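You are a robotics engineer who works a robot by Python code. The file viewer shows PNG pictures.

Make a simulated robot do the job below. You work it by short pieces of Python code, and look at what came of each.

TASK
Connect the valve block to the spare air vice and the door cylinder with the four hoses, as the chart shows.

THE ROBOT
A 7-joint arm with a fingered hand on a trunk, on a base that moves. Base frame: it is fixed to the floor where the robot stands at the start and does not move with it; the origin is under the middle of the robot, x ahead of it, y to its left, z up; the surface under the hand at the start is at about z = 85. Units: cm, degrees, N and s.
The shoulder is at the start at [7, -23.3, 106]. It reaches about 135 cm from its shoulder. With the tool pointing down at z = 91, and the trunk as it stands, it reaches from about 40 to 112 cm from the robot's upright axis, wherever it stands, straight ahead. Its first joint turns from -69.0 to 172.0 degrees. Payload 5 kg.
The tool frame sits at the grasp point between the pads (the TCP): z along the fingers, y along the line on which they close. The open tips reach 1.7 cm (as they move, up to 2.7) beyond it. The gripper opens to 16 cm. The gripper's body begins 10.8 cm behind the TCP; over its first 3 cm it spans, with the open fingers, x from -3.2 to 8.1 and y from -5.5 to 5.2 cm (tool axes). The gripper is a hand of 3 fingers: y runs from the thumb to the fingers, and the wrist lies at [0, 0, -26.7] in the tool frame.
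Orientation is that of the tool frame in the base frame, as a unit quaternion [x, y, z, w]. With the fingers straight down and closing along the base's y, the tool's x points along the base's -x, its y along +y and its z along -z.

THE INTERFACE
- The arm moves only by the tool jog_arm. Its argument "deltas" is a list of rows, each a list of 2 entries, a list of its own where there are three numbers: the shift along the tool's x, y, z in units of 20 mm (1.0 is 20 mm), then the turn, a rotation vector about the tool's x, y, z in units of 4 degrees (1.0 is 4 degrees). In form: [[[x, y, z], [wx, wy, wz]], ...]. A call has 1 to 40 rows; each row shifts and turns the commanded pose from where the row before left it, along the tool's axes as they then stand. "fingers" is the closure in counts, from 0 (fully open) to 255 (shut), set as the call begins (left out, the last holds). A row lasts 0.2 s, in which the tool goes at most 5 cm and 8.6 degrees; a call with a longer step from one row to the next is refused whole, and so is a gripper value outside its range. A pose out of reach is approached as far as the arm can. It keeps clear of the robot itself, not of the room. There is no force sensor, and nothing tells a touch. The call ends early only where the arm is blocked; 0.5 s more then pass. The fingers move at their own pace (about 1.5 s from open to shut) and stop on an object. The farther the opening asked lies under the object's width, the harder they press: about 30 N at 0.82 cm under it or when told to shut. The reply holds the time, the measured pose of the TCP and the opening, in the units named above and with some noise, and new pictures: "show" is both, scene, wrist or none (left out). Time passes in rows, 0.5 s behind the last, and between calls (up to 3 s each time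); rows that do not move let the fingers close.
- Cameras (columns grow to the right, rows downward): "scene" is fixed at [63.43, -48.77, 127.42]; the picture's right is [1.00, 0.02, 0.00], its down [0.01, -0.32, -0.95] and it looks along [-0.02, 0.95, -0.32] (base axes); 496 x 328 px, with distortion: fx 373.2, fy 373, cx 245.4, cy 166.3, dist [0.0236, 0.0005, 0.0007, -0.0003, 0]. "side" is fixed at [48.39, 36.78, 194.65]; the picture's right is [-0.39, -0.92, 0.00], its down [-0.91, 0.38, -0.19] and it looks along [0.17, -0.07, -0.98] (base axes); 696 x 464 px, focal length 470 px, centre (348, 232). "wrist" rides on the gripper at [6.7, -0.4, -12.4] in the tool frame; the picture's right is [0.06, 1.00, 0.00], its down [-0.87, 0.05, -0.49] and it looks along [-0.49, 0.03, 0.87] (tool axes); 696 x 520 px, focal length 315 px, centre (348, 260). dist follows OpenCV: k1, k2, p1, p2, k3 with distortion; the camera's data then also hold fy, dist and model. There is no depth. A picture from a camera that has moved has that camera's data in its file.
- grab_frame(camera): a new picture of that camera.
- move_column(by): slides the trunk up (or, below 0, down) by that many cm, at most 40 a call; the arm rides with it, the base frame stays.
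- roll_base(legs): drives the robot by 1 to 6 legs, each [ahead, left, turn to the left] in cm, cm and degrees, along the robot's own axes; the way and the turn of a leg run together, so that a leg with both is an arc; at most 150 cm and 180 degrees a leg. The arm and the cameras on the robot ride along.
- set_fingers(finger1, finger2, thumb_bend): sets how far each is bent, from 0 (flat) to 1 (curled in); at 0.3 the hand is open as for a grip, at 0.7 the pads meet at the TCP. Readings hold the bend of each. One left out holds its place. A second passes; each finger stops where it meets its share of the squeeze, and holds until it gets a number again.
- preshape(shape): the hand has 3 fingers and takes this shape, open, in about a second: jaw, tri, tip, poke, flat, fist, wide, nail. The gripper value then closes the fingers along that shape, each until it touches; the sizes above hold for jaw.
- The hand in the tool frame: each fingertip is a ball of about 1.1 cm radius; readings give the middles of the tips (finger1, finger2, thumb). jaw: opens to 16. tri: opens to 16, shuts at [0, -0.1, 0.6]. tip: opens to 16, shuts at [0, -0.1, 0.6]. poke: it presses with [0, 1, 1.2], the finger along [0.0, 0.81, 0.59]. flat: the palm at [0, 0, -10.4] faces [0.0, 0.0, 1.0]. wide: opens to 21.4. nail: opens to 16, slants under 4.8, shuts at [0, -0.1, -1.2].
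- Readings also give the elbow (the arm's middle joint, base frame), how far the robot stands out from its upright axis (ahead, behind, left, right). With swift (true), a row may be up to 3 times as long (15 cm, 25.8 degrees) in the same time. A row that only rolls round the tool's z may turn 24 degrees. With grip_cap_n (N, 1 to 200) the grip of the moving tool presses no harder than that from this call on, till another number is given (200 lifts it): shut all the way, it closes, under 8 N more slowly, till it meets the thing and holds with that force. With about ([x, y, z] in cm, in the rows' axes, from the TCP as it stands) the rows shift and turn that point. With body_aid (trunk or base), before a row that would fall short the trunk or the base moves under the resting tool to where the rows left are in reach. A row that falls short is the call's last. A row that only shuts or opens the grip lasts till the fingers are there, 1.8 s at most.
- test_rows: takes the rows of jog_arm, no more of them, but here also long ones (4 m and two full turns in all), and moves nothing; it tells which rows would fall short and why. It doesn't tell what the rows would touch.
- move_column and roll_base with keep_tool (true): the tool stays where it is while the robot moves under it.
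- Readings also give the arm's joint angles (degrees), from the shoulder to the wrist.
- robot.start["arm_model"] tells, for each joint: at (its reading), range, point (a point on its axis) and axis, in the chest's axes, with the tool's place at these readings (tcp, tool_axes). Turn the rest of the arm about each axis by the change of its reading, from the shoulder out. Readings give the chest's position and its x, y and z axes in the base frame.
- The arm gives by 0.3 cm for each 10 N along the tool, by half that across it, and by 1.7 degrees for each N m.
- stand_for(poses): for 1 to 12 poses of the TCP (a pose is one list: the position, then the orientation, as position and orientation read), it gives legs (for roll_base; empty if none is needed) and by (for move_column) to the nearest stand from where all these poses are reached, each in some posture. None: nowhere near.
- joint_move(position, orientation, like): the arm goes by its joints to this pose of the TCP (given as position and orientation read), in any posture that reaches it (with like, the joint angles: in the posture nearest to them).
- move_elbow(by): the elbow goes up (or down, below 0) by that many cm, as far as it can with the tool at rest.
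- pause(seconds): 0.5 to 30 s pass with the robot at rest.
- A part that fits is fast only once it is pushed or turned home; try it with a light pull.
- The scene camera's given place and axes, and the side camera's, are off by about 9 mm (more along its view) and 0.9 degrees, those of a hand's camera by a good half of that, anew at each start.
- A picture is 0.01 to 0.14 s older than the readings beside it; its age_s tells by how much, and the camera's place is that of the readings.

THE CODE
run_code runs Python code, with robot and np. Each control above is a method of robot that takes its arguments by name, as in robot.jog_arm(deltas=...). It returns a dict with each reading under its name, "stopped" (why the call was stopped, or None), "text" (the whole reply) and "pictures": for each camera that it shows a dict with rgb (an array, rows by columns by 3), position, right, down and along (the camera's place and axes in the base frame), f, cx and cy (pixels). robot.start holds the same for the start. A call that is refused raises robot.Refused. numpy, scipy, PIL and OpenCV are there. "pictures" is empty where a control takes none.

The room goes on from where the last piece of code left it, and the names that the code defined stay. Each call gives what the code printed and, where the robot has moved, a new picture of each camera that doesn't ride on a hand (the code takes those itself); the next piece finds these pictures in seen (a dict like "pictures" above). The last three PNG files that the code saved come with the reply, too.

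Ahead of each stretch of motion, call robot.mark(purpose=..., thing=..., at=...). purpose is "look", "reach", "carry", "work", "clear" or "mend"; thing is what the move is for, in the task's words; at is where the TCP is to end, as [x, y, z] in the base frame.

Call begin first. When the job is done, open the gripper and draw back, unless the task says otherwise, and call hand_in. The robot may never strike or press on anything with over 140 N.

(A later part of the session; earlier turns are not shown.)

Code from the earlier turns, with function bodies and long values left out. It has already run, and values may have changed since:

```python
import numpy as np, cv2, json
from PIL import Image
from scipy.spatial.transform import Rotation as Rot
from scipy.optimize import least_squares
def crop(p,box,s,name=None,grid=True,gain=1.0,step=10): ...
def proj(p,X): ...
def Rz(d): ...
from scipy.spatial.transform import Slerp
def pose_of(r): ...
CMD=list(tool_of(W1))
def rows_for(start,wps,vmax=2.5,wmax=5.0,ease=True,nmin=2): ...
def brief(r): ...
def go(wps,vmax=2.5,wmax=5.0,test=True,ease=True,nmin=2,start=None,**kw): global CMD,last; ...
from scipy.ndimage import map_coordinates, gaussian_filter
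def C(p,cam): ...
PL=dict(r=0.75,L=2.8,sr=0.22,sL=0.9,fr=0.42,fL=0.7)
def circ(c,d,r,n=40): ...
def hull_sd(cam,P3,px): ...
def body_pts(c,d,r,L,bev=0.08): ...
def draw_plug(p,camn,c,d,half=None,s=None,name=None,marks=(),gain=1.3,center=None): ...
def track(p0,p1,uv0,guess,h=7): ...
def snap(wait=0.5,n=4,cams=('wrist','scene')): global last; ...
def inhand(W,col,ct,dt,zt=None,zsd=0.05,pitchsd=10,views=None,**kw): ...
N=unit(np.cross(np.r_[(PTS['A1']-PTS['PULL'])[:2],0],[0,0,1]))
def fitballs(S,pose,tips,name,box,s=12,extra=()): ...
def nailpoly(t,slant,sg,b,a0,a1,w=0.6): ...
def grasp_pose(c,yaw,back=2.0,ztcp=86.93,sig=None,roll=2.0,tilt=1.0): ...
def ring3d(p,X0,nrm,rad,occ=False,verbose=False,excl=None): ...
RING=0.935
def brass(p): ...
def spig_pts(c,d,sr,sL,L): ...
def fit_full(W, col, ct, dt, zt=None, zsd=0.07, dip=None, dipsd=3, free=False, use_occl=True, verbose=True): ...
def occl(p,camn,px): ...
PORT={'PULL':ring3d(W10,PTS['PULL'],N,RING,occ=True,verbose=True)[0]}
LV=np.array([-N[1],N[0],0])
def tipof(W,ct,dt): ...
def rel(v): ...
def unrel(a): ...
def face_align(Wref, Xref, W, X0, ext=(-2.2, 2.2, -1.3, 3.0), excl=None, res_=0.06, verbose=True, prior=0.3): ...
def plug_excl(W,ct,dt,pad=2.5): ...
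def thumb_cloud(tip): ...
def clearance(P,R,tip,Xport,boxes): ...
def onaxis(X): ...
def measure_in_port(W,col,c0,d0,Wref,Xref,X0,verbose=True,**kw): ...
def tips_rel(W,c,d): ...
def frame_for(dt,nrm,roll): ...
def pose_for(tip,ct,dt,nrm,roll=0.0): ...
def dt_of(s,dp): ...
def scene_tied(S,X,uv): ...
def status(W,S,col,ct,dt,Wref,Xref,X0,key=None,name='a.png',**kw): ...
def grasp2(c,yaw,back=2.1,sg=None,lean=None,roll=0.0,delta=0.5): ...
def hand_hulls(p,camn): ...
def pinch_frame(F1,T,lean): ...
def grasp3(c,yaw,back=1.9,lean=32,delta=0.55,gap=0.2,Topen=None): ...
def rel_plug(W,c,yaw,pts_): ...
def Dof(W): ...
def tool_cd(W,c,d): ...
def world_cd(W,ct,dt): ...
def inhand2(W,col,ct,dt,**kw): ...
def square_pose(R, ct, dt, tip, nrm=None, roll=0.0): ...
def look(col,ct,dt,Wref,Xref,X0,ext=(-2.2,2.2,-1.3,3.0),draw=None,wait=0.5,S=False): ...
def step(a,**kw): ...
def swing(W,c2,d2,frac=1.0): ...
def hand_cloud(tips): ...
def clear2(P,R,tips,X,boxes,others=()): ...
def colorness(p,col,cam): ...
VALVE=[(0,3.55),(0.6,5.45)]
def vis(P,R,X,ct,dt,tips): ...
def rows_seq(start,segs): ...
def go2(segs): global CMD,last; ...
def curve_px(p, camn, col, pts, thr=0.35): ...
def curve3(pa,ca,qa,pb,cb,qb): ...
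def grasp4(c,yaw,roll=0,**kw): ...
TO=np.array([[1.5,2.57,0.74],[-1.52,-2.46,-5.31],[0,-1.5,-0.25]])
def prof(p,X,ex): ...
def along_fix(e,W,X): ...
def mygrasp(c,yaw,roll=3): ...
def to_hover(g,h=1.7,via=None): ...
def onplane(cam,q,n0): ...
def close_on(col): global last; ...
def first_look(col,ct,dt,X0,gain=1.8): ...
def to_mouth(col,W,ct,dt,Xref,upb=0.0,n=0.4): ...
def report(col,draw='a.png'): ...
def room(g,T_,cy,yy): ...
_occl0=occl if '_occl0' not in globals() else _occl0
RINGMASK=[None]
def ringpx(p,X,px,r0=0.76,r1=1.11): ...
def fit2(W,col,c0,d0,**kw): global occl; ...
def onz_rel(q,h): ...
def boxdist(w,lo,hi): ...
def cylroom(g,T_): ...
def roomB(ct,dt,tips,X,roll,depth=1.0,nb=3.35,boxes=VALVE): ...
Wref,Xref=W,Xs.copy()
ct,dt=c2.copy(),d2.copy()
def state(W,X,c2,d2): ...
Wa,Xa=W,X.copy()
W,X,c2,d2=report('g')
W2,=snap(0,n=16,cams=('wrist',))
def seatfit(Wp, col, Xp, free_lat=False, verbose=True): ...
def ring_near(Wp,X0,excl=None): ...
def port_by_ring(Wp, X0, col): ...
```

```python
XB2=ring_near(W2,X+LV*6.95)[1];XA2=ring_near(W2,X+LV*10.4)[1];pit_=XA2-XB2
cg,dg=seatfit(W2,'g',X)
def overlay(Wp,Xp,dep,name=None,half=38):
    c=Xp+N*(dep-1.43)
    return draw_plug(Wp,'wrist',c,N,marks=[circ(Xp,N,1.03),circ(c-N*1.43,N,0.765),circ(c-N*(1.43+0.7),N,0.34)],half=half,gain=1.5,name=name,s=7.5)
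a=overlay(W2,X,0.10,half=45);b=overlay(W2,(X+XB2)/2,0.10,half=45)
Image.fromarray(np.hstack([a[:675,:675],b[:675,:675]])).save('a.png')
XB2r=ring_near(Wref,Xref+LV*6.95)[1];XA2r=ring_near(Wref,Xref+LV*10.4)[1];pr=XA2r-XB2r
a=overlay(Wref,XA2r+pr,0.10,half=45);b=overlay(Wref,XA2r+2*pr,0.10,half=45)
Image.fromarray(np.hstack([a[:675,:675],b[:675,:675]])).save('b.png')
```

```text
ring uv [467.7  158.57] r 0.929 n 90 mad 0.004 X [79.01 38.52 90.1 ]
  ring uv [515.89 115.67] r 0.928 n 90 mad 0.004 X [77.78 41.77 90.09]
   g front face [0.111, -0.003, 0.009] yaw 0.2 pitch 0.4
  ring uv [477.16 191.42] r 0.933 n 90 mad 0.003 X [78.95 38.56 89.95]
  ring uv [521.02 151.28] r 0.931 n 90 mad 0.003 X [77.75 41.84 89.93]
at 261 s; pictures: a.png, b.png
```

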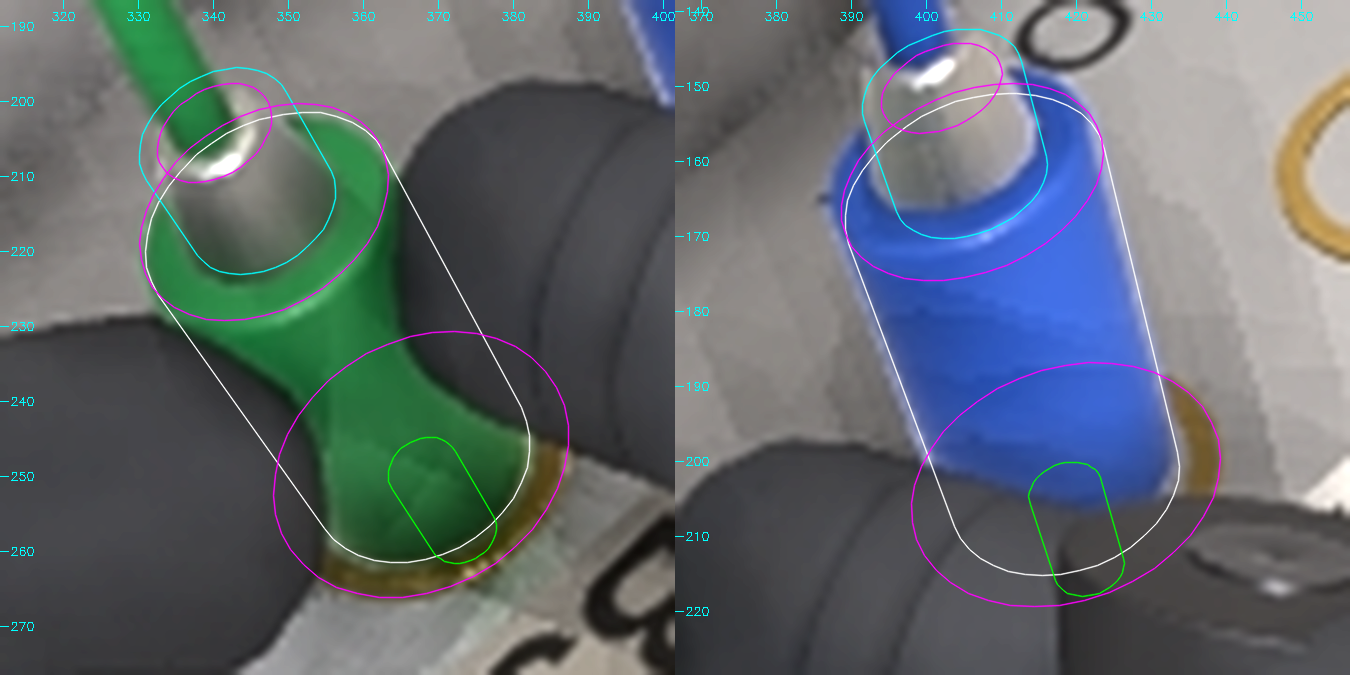

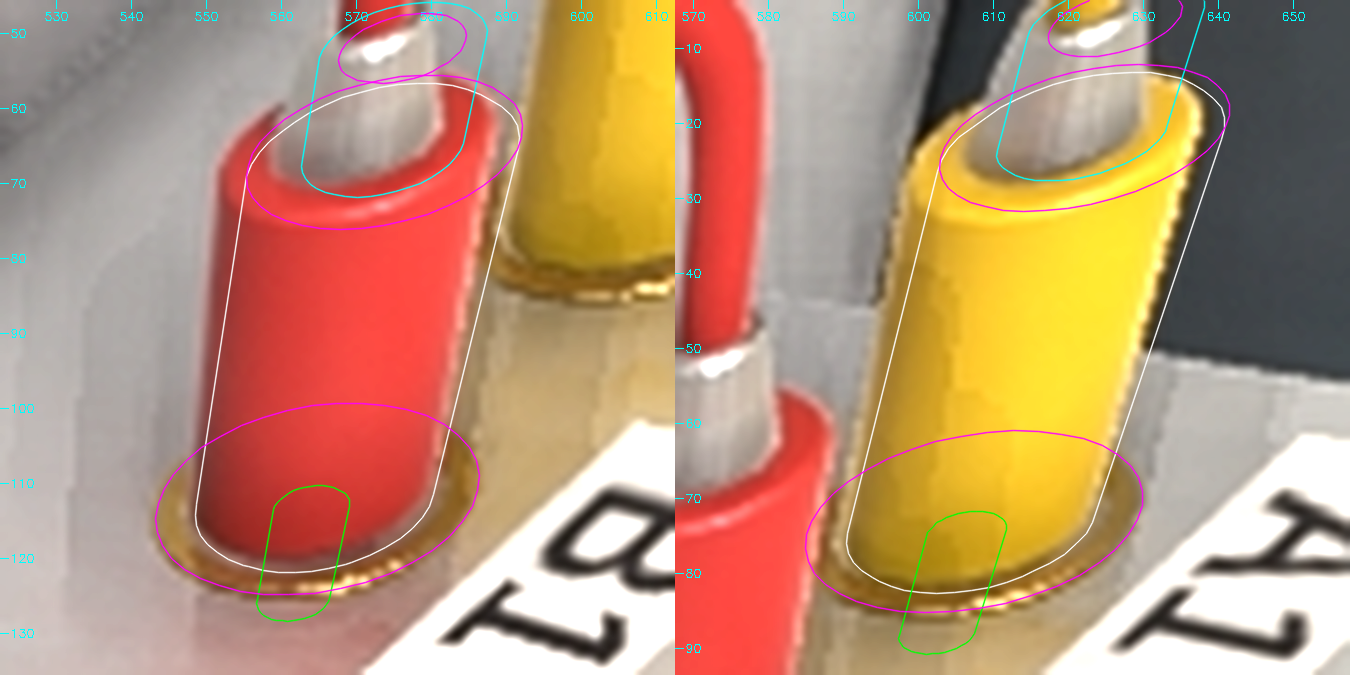

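```python
robot.mark(purpose='work',thing='light pull on green plug in B3',at=(CMD[0]-N*1.1).round(1).tolist())
step([-1.15,0,0],vmax=0.4)
W,X,c2,d2=report('g')
```

```text
t 262.2 pos [80.13, 30.01, 90.71] w 1.45 bend [0.66, 1.0, 0.75] tips [[1.47, 1.9, 0.75], [-1.5, -2.52, -5.17], [0.04, -0.61, 0.12]] q [96.1, 52.1, -118.3, 110.9, -30.8, -10.9, 79.2] stopped None
   err [ 0.43 -0.02 -0.04] [ 0.29  0.19 -0.1 ]
  in tool [0.53 0.79 1.23] dir [-0.79, 0.423, 0.445] | world yaw-N -0.3 pitch 0.9 | pinch along -0.59 up 0.58 skew 4.1 D 2.96
  tips [1.47, 1.9, 0.75] [0.04, -0.61, 0.12] slip along -0.07 | port-tip old grasp [-1.08  0.02 -0.05] now [-1.01  0.02 -0.  ]
on axis [-1.01  0.02  0.  ] lag [-0.38  0.11  0.02]
at 263 s; pictures: scene, side, a.png
```

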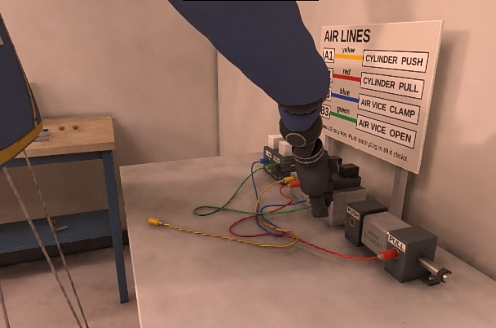

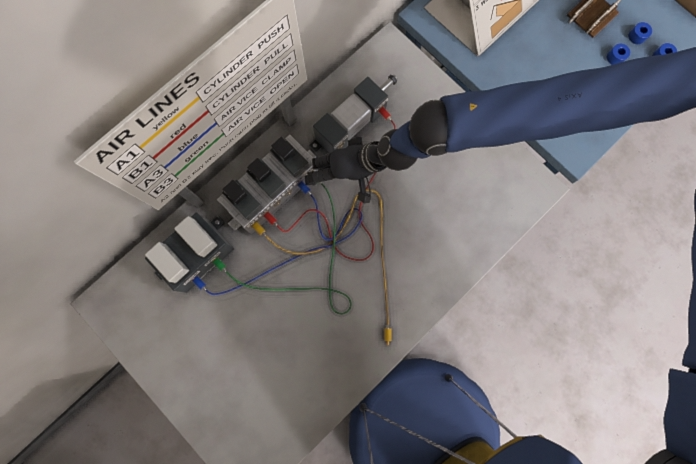

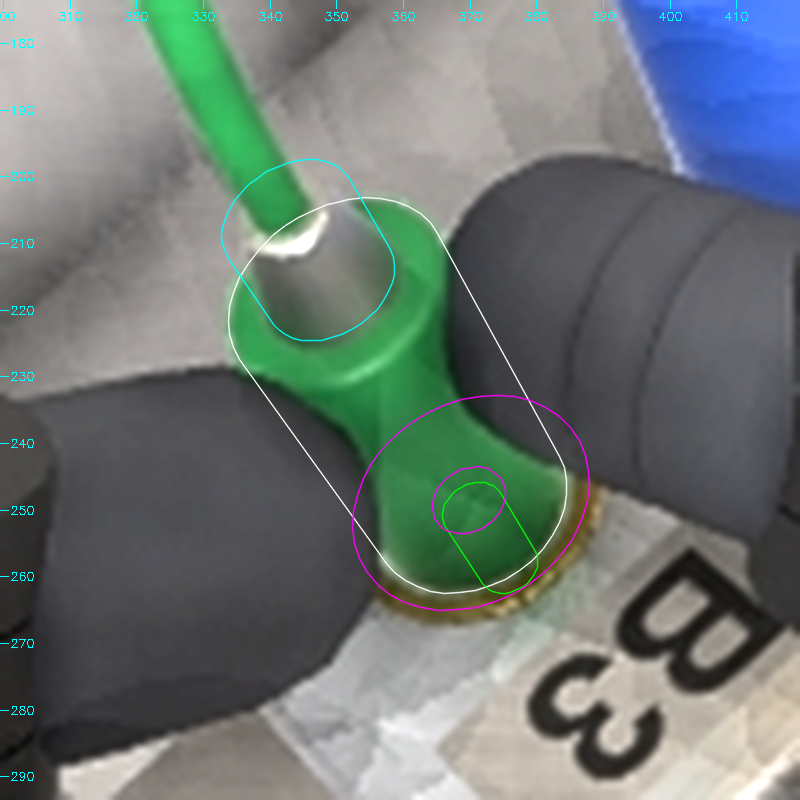

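```python
step([-0.4,0,0],vmax=0.3)
W,X,c2,d2=report('g')
```

```text
t 263.4 pos [79.75, 29.78, 90.73] w 1.44 bend [0.66, 1.0, 0.75] tips [[1.47, 1.9, 0.75], [-1.5, -2.52, -5.17], [0.04, -0.61, 0.12]] q [96.0, 52.4, -118.3, 111.4, -30.8, -11.4, 79.3] stopped None
   err [ 0.43 -0.1  -0.02] [ 0.21  0.04 -0.4 ]
  in tool [0.51 0.83 1.22] dir [-0.79, 0.433, 0.434] | world yaw-N -0.2 pitch 1.7 | pinch along -0.61 up 0.55 skew 4.5 D 2.96
  tips [1.47, 1.9, 0.75] [0.04, -0.61, 0.12] slip along -0.04 | port-tip old grasp [-0.66  0.04 -0.04] now [-0.62  0.03 -0.06]
on axis [-0.69  0.02  0.  ] lag [-0.34  0.18  0.03]
at 264 s; pictures: scene, side, a.png
```

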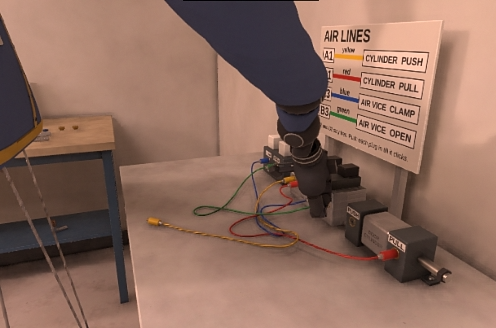

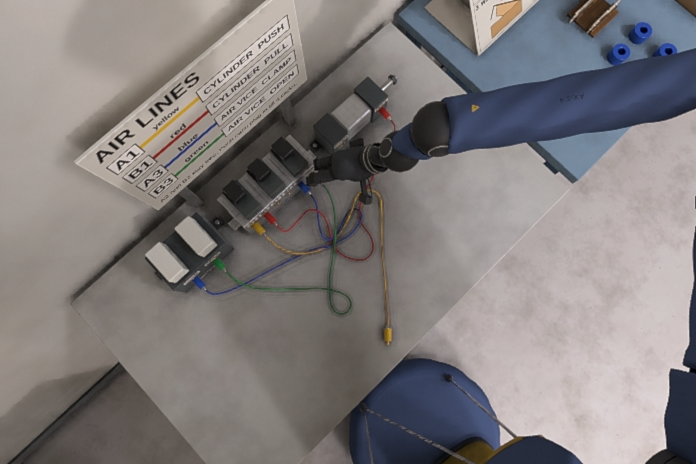

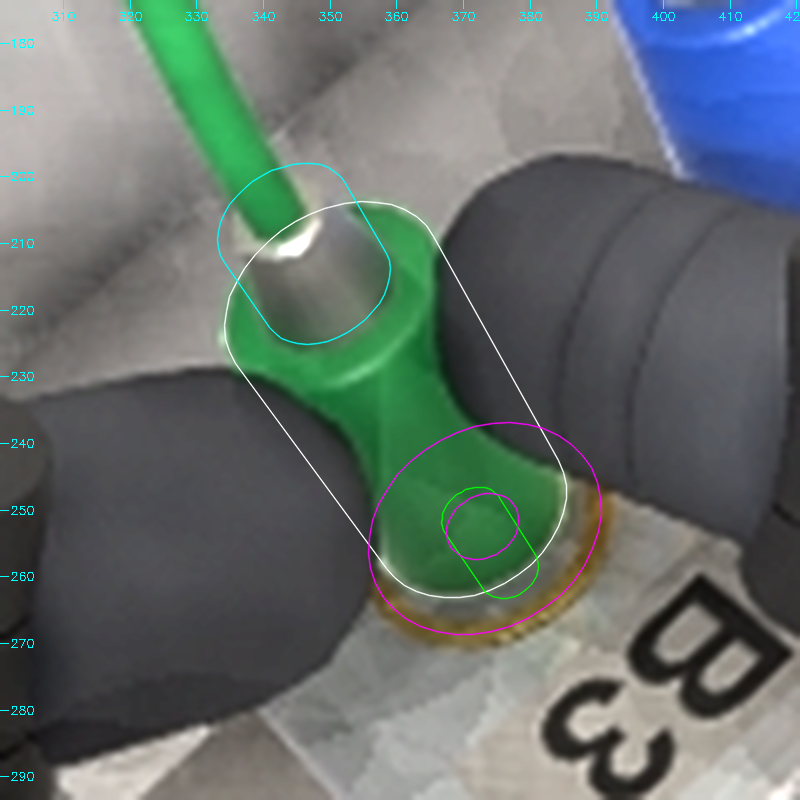

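```python
robot.mark(purpose='mend',thing='green plug, drawn clear of B3 to press it home again',at=(CMD[0]-N*0.9).round(1).tolist())
HIST=[]
def hand_depth(W,X): return -along_fix(rel(X-tipof(W,ct,dt)),W,X)[0]
def rec(W,X,c2,d2):
    HIST.append((CMD[0]@N,hand_depth(W,X),-along_fix(rel(X-tipof(W,c2,d2)),W,X)[0],(c2-ct)@dt));a=HIST[-1]
    print('   >> cmd %.2f hand %.2f plug %.2f slip %.2f | cmd-hand %.2f'%(a[0]-CMD0,a[1],a[2],a[3],a[0]-CMD0-a[1]))
CMD0=CMD[0]@N-(hand_depth(W,X)-0.35)
rec(W,X,c2,d2)
step([-0.85,0,0],vmax=0.3)
W,X,c2,d2=report('g');rec(W,X,c2,d2)
```

```text
>> cmd 0.37 hand 0.72 plug 0.69 slip -0.04 | cmd-hand -0.35
t 264.9 pos [78.58, 29.38, 90.79] w 1.42 bend [0.66, 1.0, 0.75] tips [[1.47, 1.9, 0.75], [-1.5, -2.52, -5.17], [0.04, -0.61, 0.12]] q [96.0, 53.2, -118.3, 112.7, -31.1, -11.7, 79.2] stopped None
   err [ 0.05 -0.21  0.04] [0.17 0.28 0.03]
  in tool [0.52 0.81 1.21] dir [-0.792, 0.453, 0.41] | world yaw-N 0.4 pitch 3.2 | pinch along -0.58 up 0.57 skew 5.1 D 2.96
  tips [1.47, 1.9, 0.75] [0.04, -0.61, 0.12] slip along -0.07 | port-tip old grasp [ 0.57  0.06 -0.11] now [ 0.64  0.05 -0.19]
on axis [0.35 0.   0.  ] lag [ 0.01  0.15 -0.05]
   >> cmd -0.48 hand -0.41 plug -0.35 slip -0.07 | cmd-hand -0.07
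at 265 s; pictures: scene, side, a.png
```

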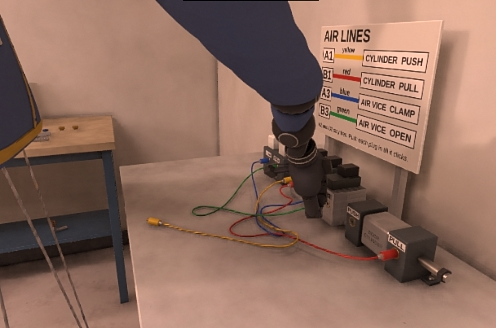

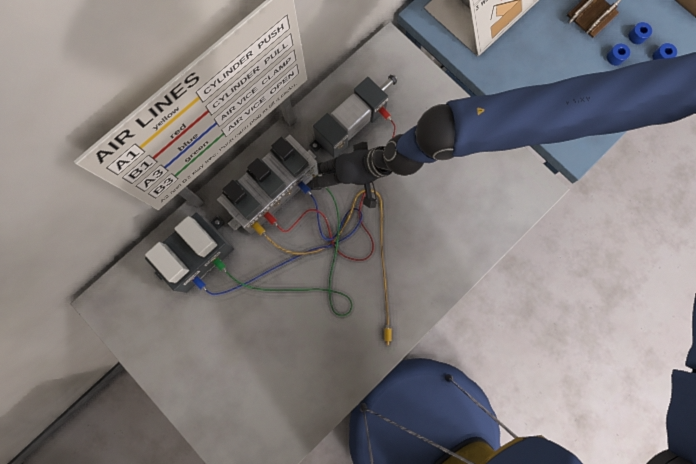

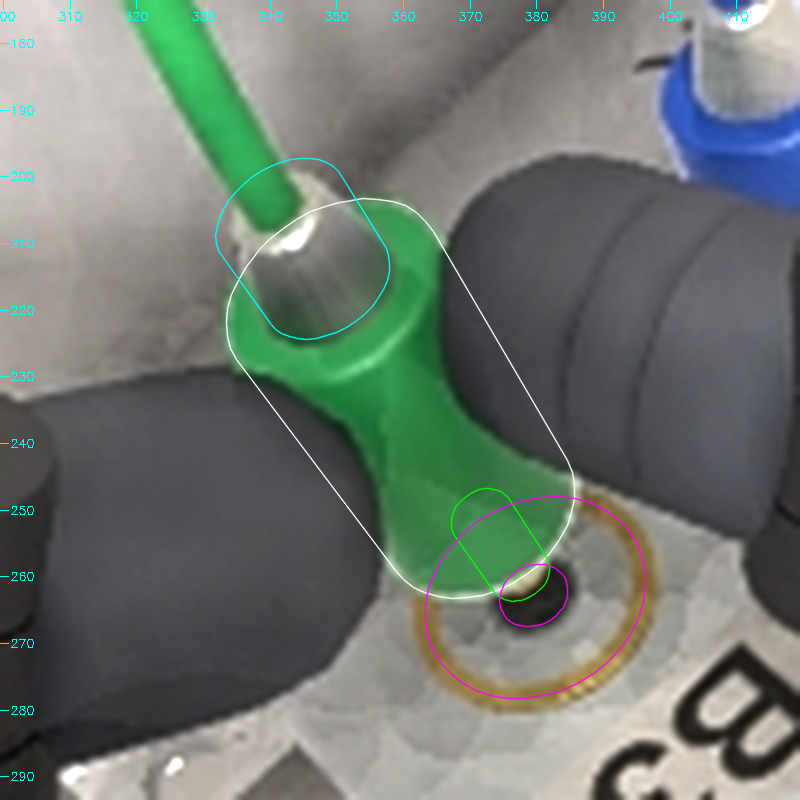

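```python
ct,dt=c2.copy(),d2.copy()
robot.mark(purpose='mend',thing='press green plug home in B3 again',at=(CMD[0]+N*1.6).round(1).tolist())
Pn,Rn=swing(W,ct,dt,frac=0.85);e=rel(X-tipof(W,ct,dt))
Pm=Pn+unrel(e-[0.42,0,-0.05])
go([(Pm,Rn),(Pm+N*0.72,Rn)],vmax=0.2,wmax=1.5,ease=False)
W,X,c2,d2=report('g')
CMD0=CMD[0]@N-(hand_depth(W,X)+0.15);HIST=[];rec(W,X,c2,d2)
```

```text
t 266.9 pos [79.27, 29.85, 90.62] w 1.41 bend [0.66, 1.0, 0.75] tips [[1.52, 1.8, 0.58], [-1.5, -2.52, -5.17], [0.04, -0.61, 0.12]] q [96.3, 51.6, -117.7, 110.5, -33.7, -9.1, 81.5] stopped None
   err [-0.13 -0.13 -0.11] [ 0.03  0.1  -0.24]
  in tool [0.51 0.79 1.17] dir [-0.81, 0.451, 0.375] | world yaw-N -1.6 pitch 2.4 | pinch along -0.62 up 0.62 skew 1.2 D 2.87
  tips [1.52, 1.8, 0.58] [0.04, -0.61, 0.12] slip along -0.01 | port-tip old grasp [-0.15 -0.09  0.04] now [-0.14 -0.   -0.05]
on axis [-0.2  -0.01  0.  ] lag [ 0.16 -0.01  0.11]
   >> cmd 0.25 hand 0.10 plug 0.20 slip -0.01 | cmd-hand 0.15
at 267 s; pictures: scene, side, a.png
```

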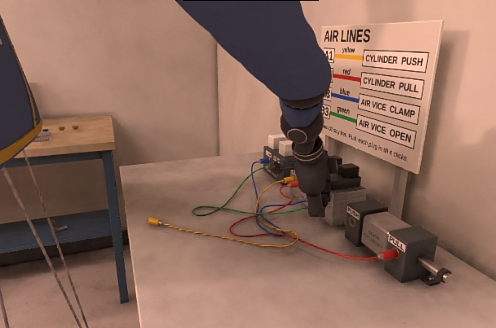

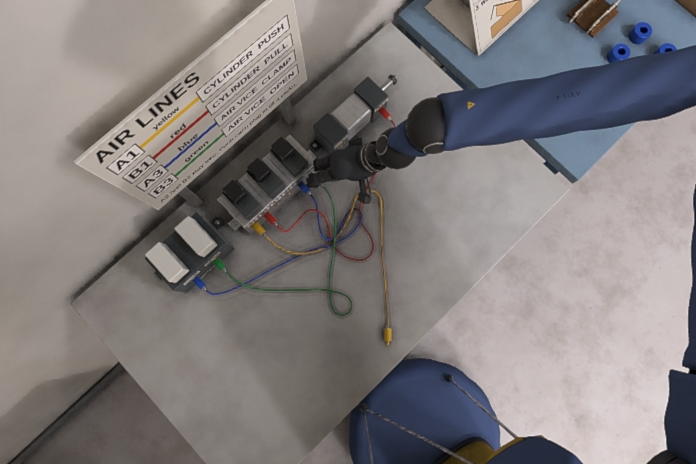

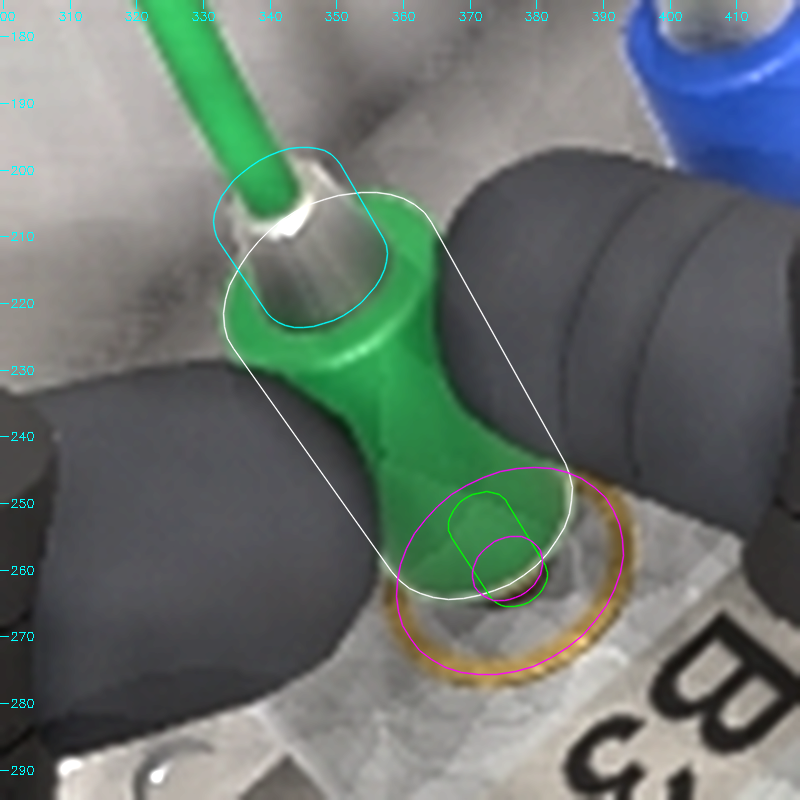

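```python
go([(CMD[0]+unrel([0.1,-0.08,0.11]),CMD[1]),(CMD[0]+unrel([0.45,-0.08,0.11]),CMD[1])],vmax=0.16,ease=False)
W,X,c2,d2=report('g',draw=None);CMD0-=0.13;rec(W,X,c2,d2)
for dn in (0.35,0.3,0.25,0.25):
    e,yw,pt,sp=state(W,X,c2,d2)
    if abs(yw)>3 or abs(pt)>3 or sp<-0.35: break
    step([dn,0,0],vmax=0.16)
    W,X,c2,d2=report('g');rec(W,X,c2,d2)
```

```text
t 268.5 pos [79.62, 29.81, 90.75] w 1.37 bend [0.67, 1.0, 0.75] tips [[1.52, 1.8, 0.58], [-1.5, -2.52, -5.17], [0.04, -0.61, 0.12]] q [96.4, 51.5, -117.5, 110.1, -34.0, -8.5, 81.4] stopped None
   err [-0.23 -0.25 -0.09] [0.14 0.24 0.05]
  in tool [0.56 0.72 1.2 ] dir [-0.794, 0.466, 0.39] | world yaw-N 0.1 pitch 1.9 | pinch along -0.56 up 0.68 skew 2.5 D 2.87
  tips [1.52, 1.8, 0.58] [0.04, -0.61, 0.12] slip along -0.08 | port-tip old grasp [-0.5  -0.04 -0.02] now [-0.42 -0.01 -0.02]
on axis [-0.45 -0.01  0.  ] lag [0.26 0.05 0.13]
   >> cmd 0.83 hand 0.52 plug 0.45 slip -0.08 | cmd-hand 0.31
t 269.8 pos [79.73, 29.95, 90.71] w 1.33 bend [0.67, 1.0, 0.75] tips [[1.52, 1.73, 0.63], [-1.5, -2.52, -5.17], [0.04, -0.61, 0.12]] q [96.2, 51.2, -117.4, 109.6, -34.0, -8.2, 81.2] stopped None
   err [-0.45 -0.24 -0.13] [0.05 0.44 0.21]
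  in tool [0.6  0.66 1.19] dir [-0.783, 0.477, 0.398] | world yaw-N 1.3 pitch 1.6 | pinch along -0.51 up 0.66 skew 3.3 D 2.82
  tips [1.52, 1.73, 0.63] [0.04, -0.61, 0.12] slip along -0.14 | port-tip old grasp [-0.7  -0.03 -0.02] now [-0.55 -0.    0.  ]
on axis [-0.55  0.    0.  ] lag [ 0.49 -0.01  0.14]
   >> cmd 1.18 hand 0.73 plug 0.55 slip -0.14 | cmd-hand 0.46
t 271.2 pos [80.12, 30.09, 90.77] w 1.32 bend [0.67, 1.0, 0.74] tips [[1.52, 1.73, 0.63], [-1.5, -2.52, -5.17], [0.0, -0.72, 0.05]] q [96.1, 51.0, -117.2, 109.2, -34.0, -7.9, 81.1] stopped None
   err [-0.34 -0.2  -0.07] [0.05 0.44 0.21]
  in tool [0.62 0.63 1.16] dir [-0.783, 0.48, 0.396] | world yaw-N 1.4 pitch 1.9 | pinch along -0.49 up 0.66 skew 4.2 D 2.94
  tips [1.52, 1.73, 0.63] [0.0, -0.72, 0.05] slip along -0.18 | port-tip old grasp [-0.97 -0.04 -0.08] now [-0.79  0.01 -0.06]
on axis [-0.87 -0.   -0.  ] lag [ 0.39 -0.    0.05]
   >> cmd 1.48 hand 1.07 plug 0.87 slip -0.18 | cmd-hand 0.42
t 272.2 pos [80.21, 30.03, 90.8] w 1.32 bend [0.67, 1.0, 0.74] tips [[1.52, 1.73, 0.63], [-1.5, -2.52, -5.17], [0.0, -0.72, 0.05]] q [96.1, 50.9, -117.1, 109.0, -34.1, -7.8, 81.1] stopped None
   err [-0.48 -0.35 -0.04] [0.16 0.35 0.08]
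  in tool [0.63 0.62 1.17] dir [-0.782, 0.475, 0.404] | world yaw-N 1.2 pitch 1.3 | pinch along -0.49 up 0.68 skew 4.1 D 2.94
  tips [1.52, 1.73, 0.63] [0.0, -0.72, 0.05] slip along -0.19 | port-tip old grasp [-1.07 -0.03 -0.12] now [-0.89  0.01 -0.07]
on axis [-0.96 -0.    0.  ] lag [0.57 0.09 0.03]
   >> cmd 1.73 hand 1.22 plug 0.96 slip -0.19 | cmd-hand 0.51
t 273.5 pos [80.34, 30.21, 90.87] w 1.3 bend [0.68, 1.0, 0.74] tips [[1.5, 1.52, 0.52], [-1.5, -2.52, -5.17], [0.0, -0.72, 0.05]] q [97.9, 50.4, -118.9, 109.0, -33.6, -6.9, 81.9] stopped None
   err [-0.59 -0.26  0.03] [0.16 0.43 0.22]
  in tool [0.69 0.54 1.13] dir [-0.789, 0.451, 0.418] | world yaw-N 0.5 pitch -0.1 | pinch along -0.46 up 0.68 skew 0.5 D 2.74
  tips [1.5, 1.52, 0.52] [0.0, -0.72, 0.05] slip along -0.29 | port-tip old grasp [-1.14 -0.08 -0.2 ] now [-0.85  0.03 -0.09]
on axis [-0.95  0.01  0.  ] lag [ 0.64 -0.03 -0.03]
   >> cmd 1.98 hand 1.38 plug 0.95 slip -0.29 | cmd-hand 0.60
at 274 s; pictures: scene, side, a.png
```

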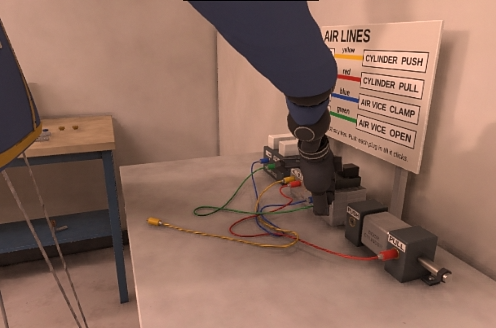

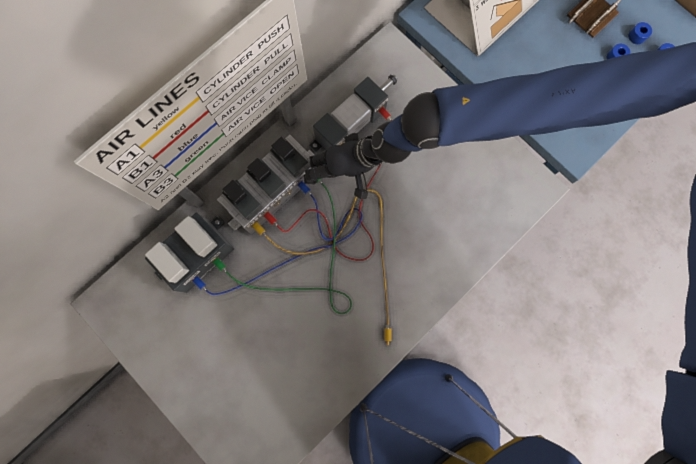

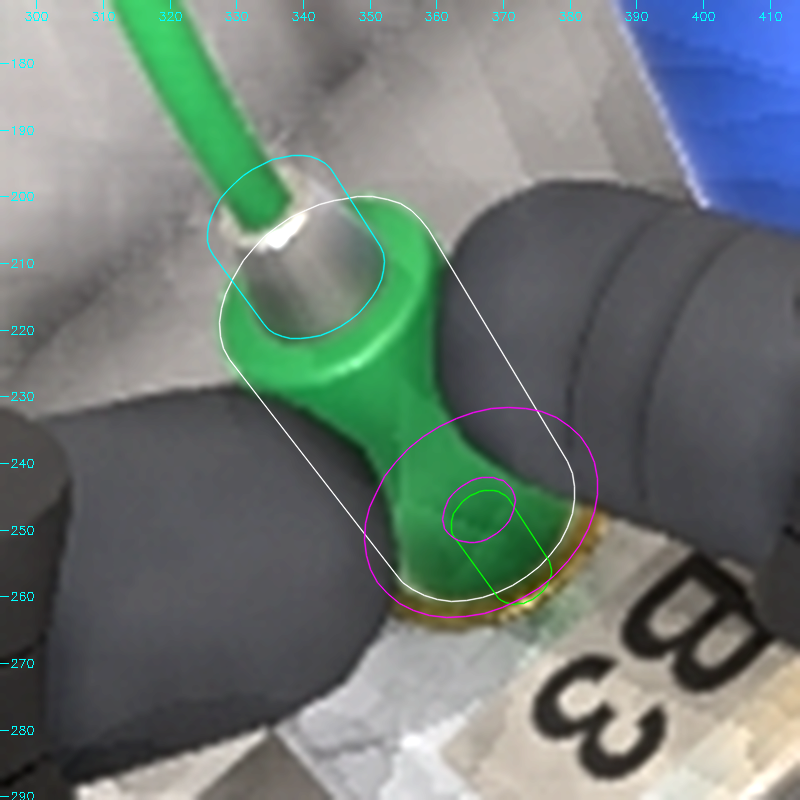

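```python
robot.mark(purpose='work',thing='light pull on green plug in B3',at=(CMD[0]-N*1.3).round(1).tolist())
step([-1.12,0,0],vmax=0.4)
W,X,c2,d2=report('g',draw=None);rec(W,X,c2,d2)
for i in range(3):
    step([-0.12,0,0],vmax=0.2)
    W,X,c2,d2=report('g');rec(W,X,c2,d2)
    if HIST[-1][2]<0.9 or HIST[-1][0]-CMD0-HIST[-1][1]<-0.52: break
```

```text
t 274.9 pos [80.03, 30.11, 90.78] w 1.33 bend [0.67, 1.0, 0.75] tips [[1.47, 1.68, 0.64], [-1.5, -2.52, -5.17], [0.01, -0.65, 0.06]] q [97.8, 51.1, -118.7, 110.1, -33.4, -8.3, 82.1] stopped None
   err [ 0.15  0.03 -0.06] [ 0.25 -0.08 -0.15]
  in tool [0.61 0.67 1.23] dir [-0.789, 0.45, 0.418] | world yaw-N -0.2 pitch 0.4 | pinch along -0.54 up 0.69 skew 2.8 D 2.81
  tips [1.47, 1.68, 0.64] [0.01, -0.65, 0.06] slip along -0.13 | port-tip old grasp [-1.06 -0.01 -0.16] now [-0.93  0.02 -0.03]
on axis [-0.97  0.01  0.  ] lag [-0.14 -0.04  0.05]
   >> cmd 0.86 hand 1.26 plug 0.97 slip -0.13 | cmd-hand -0.39
t 275.8 pos [80.06, 30.06, 90.96] w 1.35 bend [0.67, 1.0, 0.75] tips [[1.47, 1.68, 0.64], [-1.5, -2.52, -5.17], [0.01, -0.65, 0.06]] q [97.8, 51.2, -118.7, 110.3, -33.3, -8.6, 82.2] stopped None
   err [0.29 0.03 0.12] [ 0.24 -0.27 -0.32]
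  in tool [0.59 0.71 1.25] dir [-0.789, 0.453, 0.415] | world yaw-N -0.2 pitch 0.7 | pinch along -0.58 up 0.69 skew 2.9 D 2.81
  tips [1.47, 1.68, 0.64] [0.01, -0.65, 0.06] slip along -0.08 | port-tip old grasp [-0.97  0.01 -0.18] now [-0.88  0.02 -0.07]
on axis [-0.97  0.01  0.  ] lag [-0.27  0.   -0.12]
   >> cmd 0.74 hand 1.19 plug 0.97 slip -0.08 | cmd-hand -0.45
t 276.7 pos [79.99, 29.93, 90.88] w 1.35 bend [0.67, 1.0, 0.75] tips [[1.47, 1.68, 0.64], [-1.5, -2.52, -5.17], [0.01, -0.65, 0.06]] q [97.8, 51.3, -118.6, 110.5, -33.4, -8.8, 82.2] stopped None
   err [ 0.34 -0.06  0.04] [ 0.25 -0.23 -0.43]
  in tool [0.58 0.74 1.24] dir [-0.791, 0.459, 0.403] | world yaw-N -0.3 pitch 1.5 | pinch along -0.59 up 0.68 skew 3.0 D 2.81
  tips [1.47, 1.68, 0.64] [0.01, -0.65, 0.06] slip along -0.06 | port-tip old grasp [-0.82  0.03 -0.16] now [-0.76  0.03 -0.11]
on axis [-0.89  0.01  0.  ] lag [-0.28  0.11 -0.04]
   >> cmd 0.62 hand 1.02 plug 0.89 slip -0.06 | cmd-hand -0.40
at 277 s; pictures: scene, side, a.png
```

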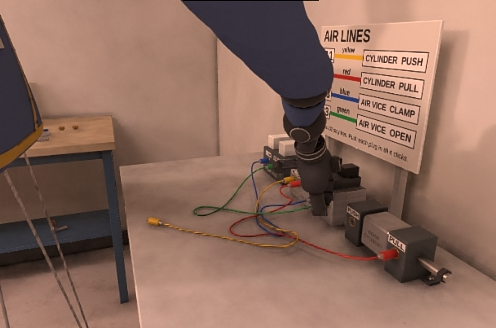

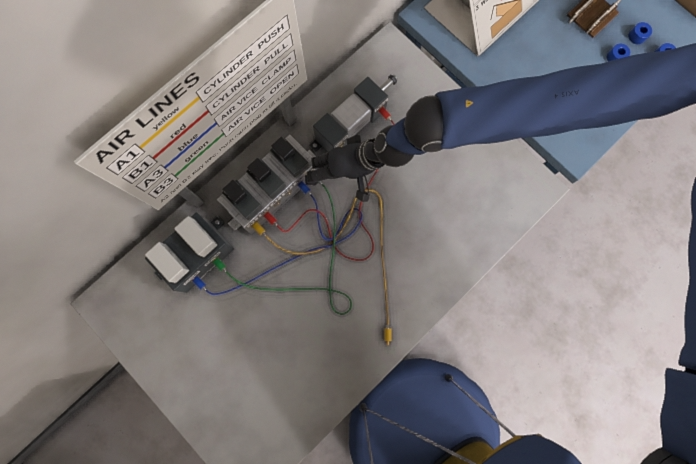

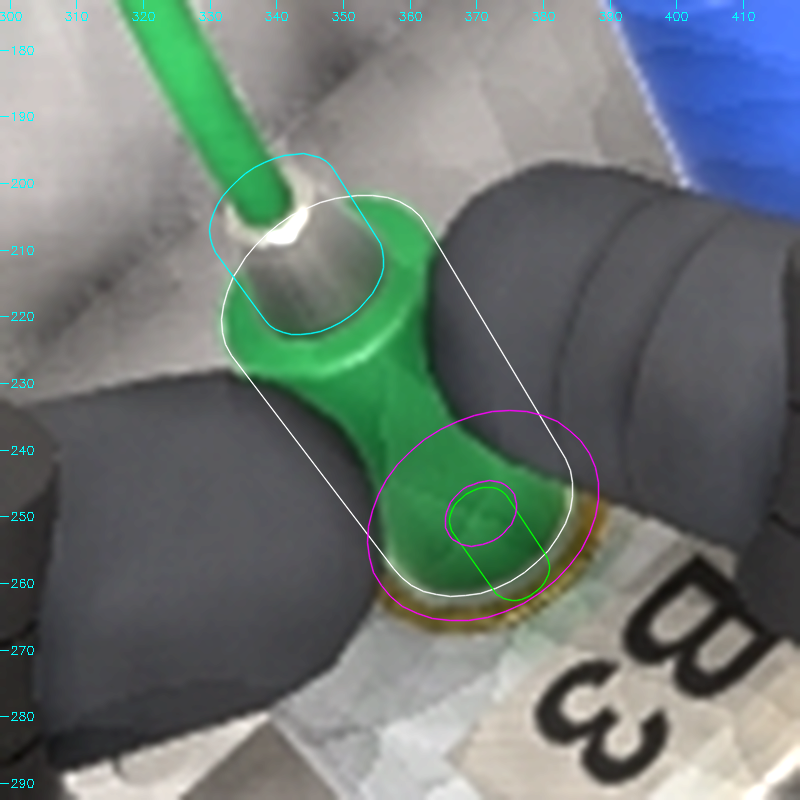

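```python
robot.mark(purpose='work',thing='press green plug home in B3',at=(CMD[0]+N*1.15).round(1).tolist())
step([1.18,0,0],vmax=0.25)
W,X,c2,d2=report('g',draw='b.png');rec(W,X,c2,d2)
if HIST[-1][2]>0.93:
    step([-0.78,0,0],vmax=0.4)
    W,X,c2,d2=report('g');rec(W,X,c2,d2)
```

```text
t 278.5 pos [80.32, 30.19, 90.8] w 1.25 bend [0.68, 1.0, 0.74] tips [[1.48, 1.49, 0.45], [-1.5, -2.52, -5.17], [-0.01, -0.69, 0.21]] q [97.6, 50.7, -118.3, 109.2, -34.0, -7.3, 81.9] stopped None
   err [-0.44 -0.22 -0.04] [-0.07  0.35  0.17]
  in tool [0.73 0.53 1.14] dir [-0.781, 0.493, 0.383] | world yaw-N 1.6 pitch 2.7 | pinch along -0.38 up 0.70 skew 0.1 D 2.65
  tips [1.48, 1.49, 0.45] [-0.01, -0.69, 0.21] slip along -0.32 | port-tip old grasp [-1.15 -0.02 -0.14] now [-0.83  0.02 -0.12]
on axis [-0.98 -0.   -0.  ] lag [ 0.48 -0.03  0.03]
   >> cmd 1.80 hand 1.32 plug 0.98 slip -0.32 | cmd-hand 0.49
t 279.7 pos [80.29, 29.98, 90.77] w 1.27 bend [0.68, 1.0, 0.74] tips [[1.54, 1.59, 0.42], [-1.5, -2.52, -5.17], [-0.01, -0.69, 0.21]] q [97.4, 51.1, -118.1, 109.9, -33.8, -8.2, 81.9] stopped None
   err [ 0.26 -0.15 -0.07] [ 0.28  0.14 -0.09]
  in tool [0.67 0.59 1.19] dir [-0.792, 0.477, 0.381] | world yaw-N 0.1 pitch 3.0 | pinch along -0.47 up 0.74 skew -1.3 D 2.76
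  tips [1.54, 1.59, 0.42] [-0.01, -0.69, 0.21] slip along -0.23 | port-tip old grasp [-1.05 -0.03 -0.17] now [-0.82  0.03 -0.13]
on axis [-0.98  0.    0.  ] lag [-0.17  0.17  0.06]
   >> cmd 1.02 hand 1.25 plug 0.98 slip -0.23 | cmd-hand -0.23
at 280 s; pictures: scene, side, b.png, a.png
```

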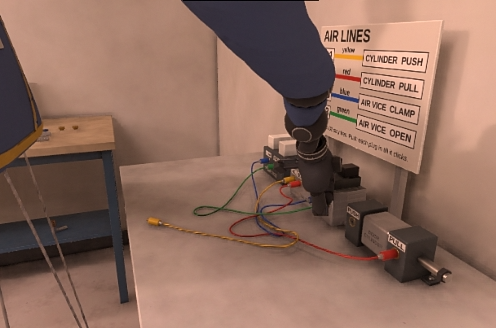

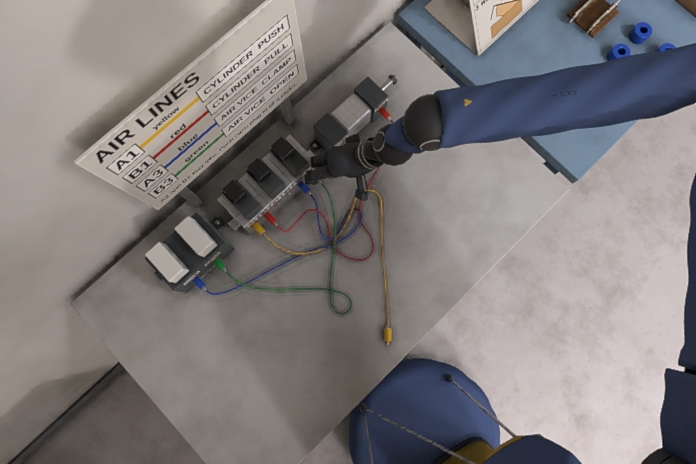

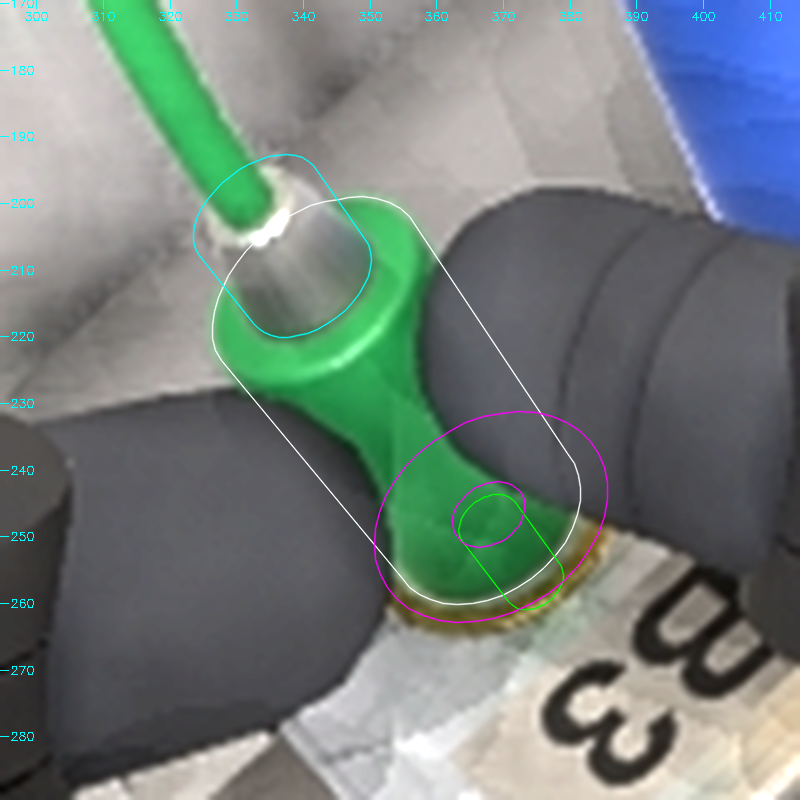

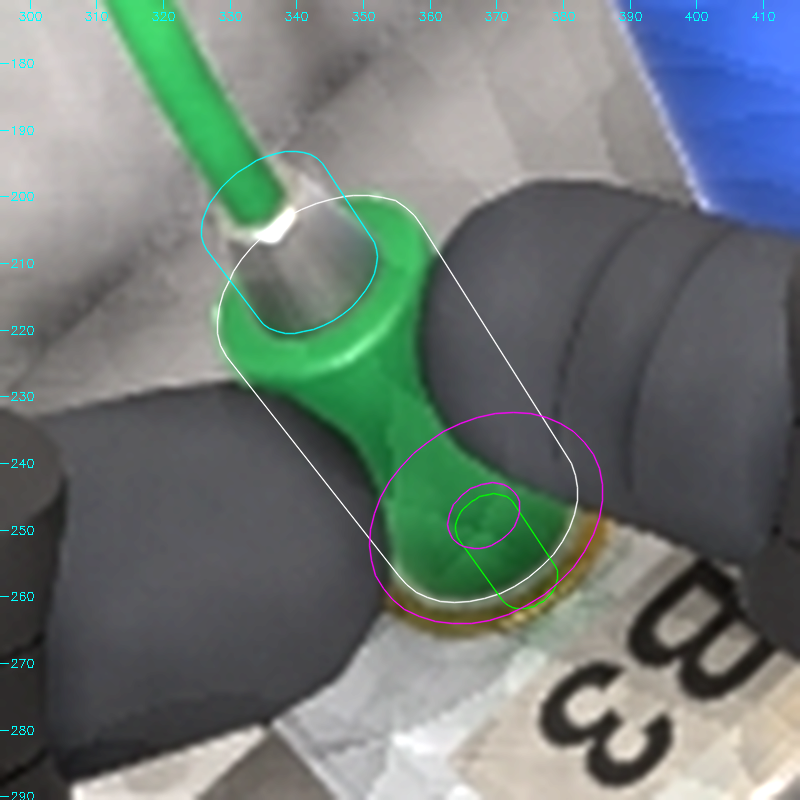

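```python
PORT['B3']=X.copy();WB3=W
Fm,Tm=np.array([1.48,1.72,0.52]),np.array([0.02,-0.86,-0.2]);TM=np.array([Fm,TO[1],Tm])
def regrip(Xp,roll,lean,short=0.1,along=-0.7,upo=0.4,skew=3):
    A_=pinch_frame(Fm,Tm,lean);Q=Rot.from_rotvec(-np.radians(roll)*N)
    R=Q*Rz(-skew)*Rot.from_matrix(np.array([N,LV,[0,0,1]]).T@A_.T)
    cW=Xp+N*(0.1-short-1.43);P=cW+along*N+Q.apply([0,0,upo])-R.apply((Fm+Tm)/2)
    return P,R,R.inv().apply(cW-P),R.inv().apply(N)
def neigh(P,R,T_,Xp,offs):
    w=np.vstack([P+R.apply(p) for p in hand_cloud(T_).values()])-Xp;n_=w@N;o=[]
    for l0 in offs:
        rad=np.hypot(w@LV-l0,w[:,2]);o.append(min(np.hypot(rad-0.765,np.clip(-2.8-n_,0,9)).min(),np.hypot(rad-0.45,np.clip(-3.5-n_,0,9)).min(),np.hypot(rad-0.2,np.clip(-6-n_,0,9)).min()))
    return np.round(o,2).tolist()
XA3=PORT['B3']+LV*3.47
for lean in (27,33):
    for roll in (22,28,34):
        P,R,c_,d_=regrip(XA3,roll,lean,0.13)
        o=clear2(P+N*0.35,R,TM,XA3,VALVE);oo=clear2(P,R,TO,XA3,VALVE)
        q=robot.test_rows(deltas=rows_for(CMD,[(P+[0,0,3],R),(P,R)],4,8))['text'][:22]
        print(lean,roll,c_.round(2),d_.round(2),'nb open',neigh(P,R,TO,XA3,[-3.47,0]),'shut',neigh(P+N*0.3,R,TM,XA3,[-3.47]),{k:v for k,v in o.items() if v<0.7},{k:v for k,v in oo.items() if v<0.7},q)
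```

```text
27 22 [0.31 0.54 0.82] [-0.8   0.39  0.45] nb open [0.0, 0.17] shut [0.1] {'f1mid': 0.44, 'f2mid': 0.47, 'f2prox': -0.02} {'f1dist': 0.64, 'f1mid': 0.36, 'f2prox': 0.24} every row is in reach

27 28 [0.31 0.54 0.82] [-0.8   0.39  0.45] nb open [0.07, 0.17] shut [0.36] {'f1mid': 0.44, 'f2mid': 0.44, 'f2prox': -0.14} {'f1dist': 0.64, 'f1mid': 0.36, 'f2prox': 0.19} every row is in reach

27 34 [0.31 0.54 0.82] [-0.8   0.39  0.45] nb open [0.32, 0.17] shut [0.63] {'f1mid': 0.44, 'f2mid': 0.41, 'f2prox': -0.16} {'f1dist': 0.64, 'f1mid': 0.36, 'f2prox': 0.19} every row is in reach

33 22 [0.36 0.5  0.86] [-0.77  0.35  0.54] nb open [0.01, 0.17] shut [0.0] {'f1mid': 0.67, 'f2prox': 0.55} {'f1dist': 0.66, 'f1mid': 0.61} every row is in reach

33 28 [0.36 0.5  0.86] [-0.77  0.35  0.54] nb open [0.02, 0.17] shut [0.28] {'f1mid': 0.67, 'f2prox': 0.48} {'f1dist': 0.66, 'f1mid': 0.61} every row is in reach

33 34 [0.36 0.5  0.86] [-0.77  0.35  0.54] nb open [0.27, 0.17] shut [0.56] {'f1mid': 0.67, 'f2prox': 0.48} {'f1dist': 0.66, 'f1mid': 0.61} every row is in reach
at 280 s; pictures: scene, side
```

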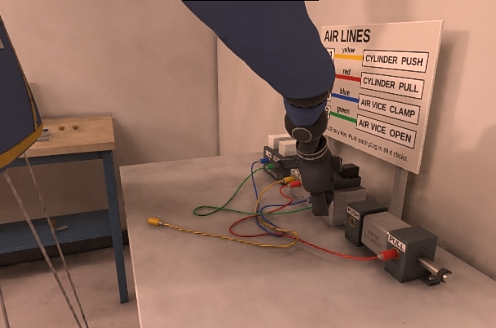

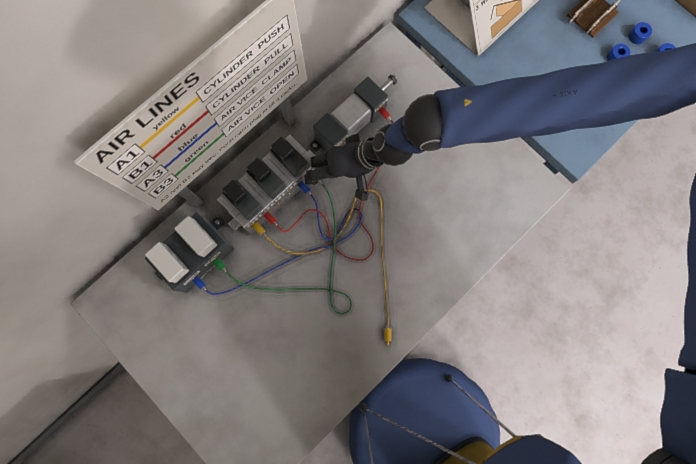

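```python
robot.mark(purpose='clear',thing='green plug in B3',at=(CMD[0]+unrel([-1,0,3])).round(1).tolist())
last=robot.set_fingers(finger1=0.643,thumb_bend=0.62);brief(last)
ROLL=36;P,R,ct,dt=regrip(XA3,ROLL,32,0.13);upr=Rot.from_rotvec(-np.radians(ROLL)*N).apply([0,0,1.])
robot.mark(purpose='reach',thing='blue plug in A3, to press it fully home',at=P.round(1).tolist())
P0,R0=CMD;sl=Slerp([0,1],Rot.concatenate([R0,R]));hov=P+upr*2.1-N*0.15
wps=[(P0+unrel([-0.5,-0.2,1.7]),R0),(P0+unrel([-1.2,1.2,3.3]),sl(0.25)),(hov+[0,0,1.3]-N*0.5,sl(0.85)),(hov,R)]
Tnow=np.array(last['fingertips'])
rows=rows_for(CMD,wps,1.5,5);p,r=CMD[0].copy(),CMD[1];worst=[]
for sh,w in rows:
    p=p+r.apply(np.array(sh)*2);r=r*Rot.from_rotvec(np.radians(np.array(w)*4));worst.append((min(clear2(p,r,Tnow,XA3,VALVE).values()),min(neigh(p,r,Tnow,XA3,[-3.47,0]))))
print(np.round(worst,2).T)
go(wps,vmax=1.5,wmax=5)
last=robot.set_fingers(finger1=0.625,thumb_bend=0.64);brief(last)
W,=snap(0,n=8,cams=('wrist',));Image.fromarray(W['rgb']).save('w.png');print('lag',rel(CMD[0]-pose_of(last)[0]))
crop(W,[240,130,440,300],5,'a.png',gain=1.5);
```

```text
t 281.3 pos [80.04, 30.07, 90.86] w 3.07 bend [0.64, 1.0, 0.63] tips [[1.58, 2.2, 0.57], [-1.5, -2.5, -5.31], [0.05, -2.1, -0.22]] q [97.4, 51.2, -118.2, 110.0, -33.8, -8.2, 82.0] stopped None
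[[0.65 1.27 1.6  1.91 2.09 1.98 1.88 1.79 1.69 1.57 1.27 1.04 0.94]
 [0.61 1.28 1.51 1.86 2.09 1.93 1.82 1.85 1.98 2.24 2.12 1.58 1.32]]
t 284.4 pos [78.17, 35.0, 92.88] w 2.97 bend [0.64, 1.0, 0.63] tips [[1.58, 2.2, 0.57], [-1.5, -2.5, -5.31], [-0.03, -1.84, -0.33]] q [104.8, 18.4, -126.9, 111.6, -72.5, -32.4, 105.7] stopped None
   err [ 0.15 -0.23  0.21] [-0.12  0.11 -0.17]
t 285.3 pos [78.17, 35.0, 92.62] w 3.04 bend [0.62, 1.0, 0.65] tips [[1.47, 2.58, 0.59], [-1.5, -2.5, -5.31], [0.02, -1.54, -0.32]] q [104.7, 18.3, -126.9, 111.5, -72.5, -32.4, 105.7] stopped None
lag [-0.06  0.27  0.05]
at 285 s; pictures: scene, side, w.png, a.png
```

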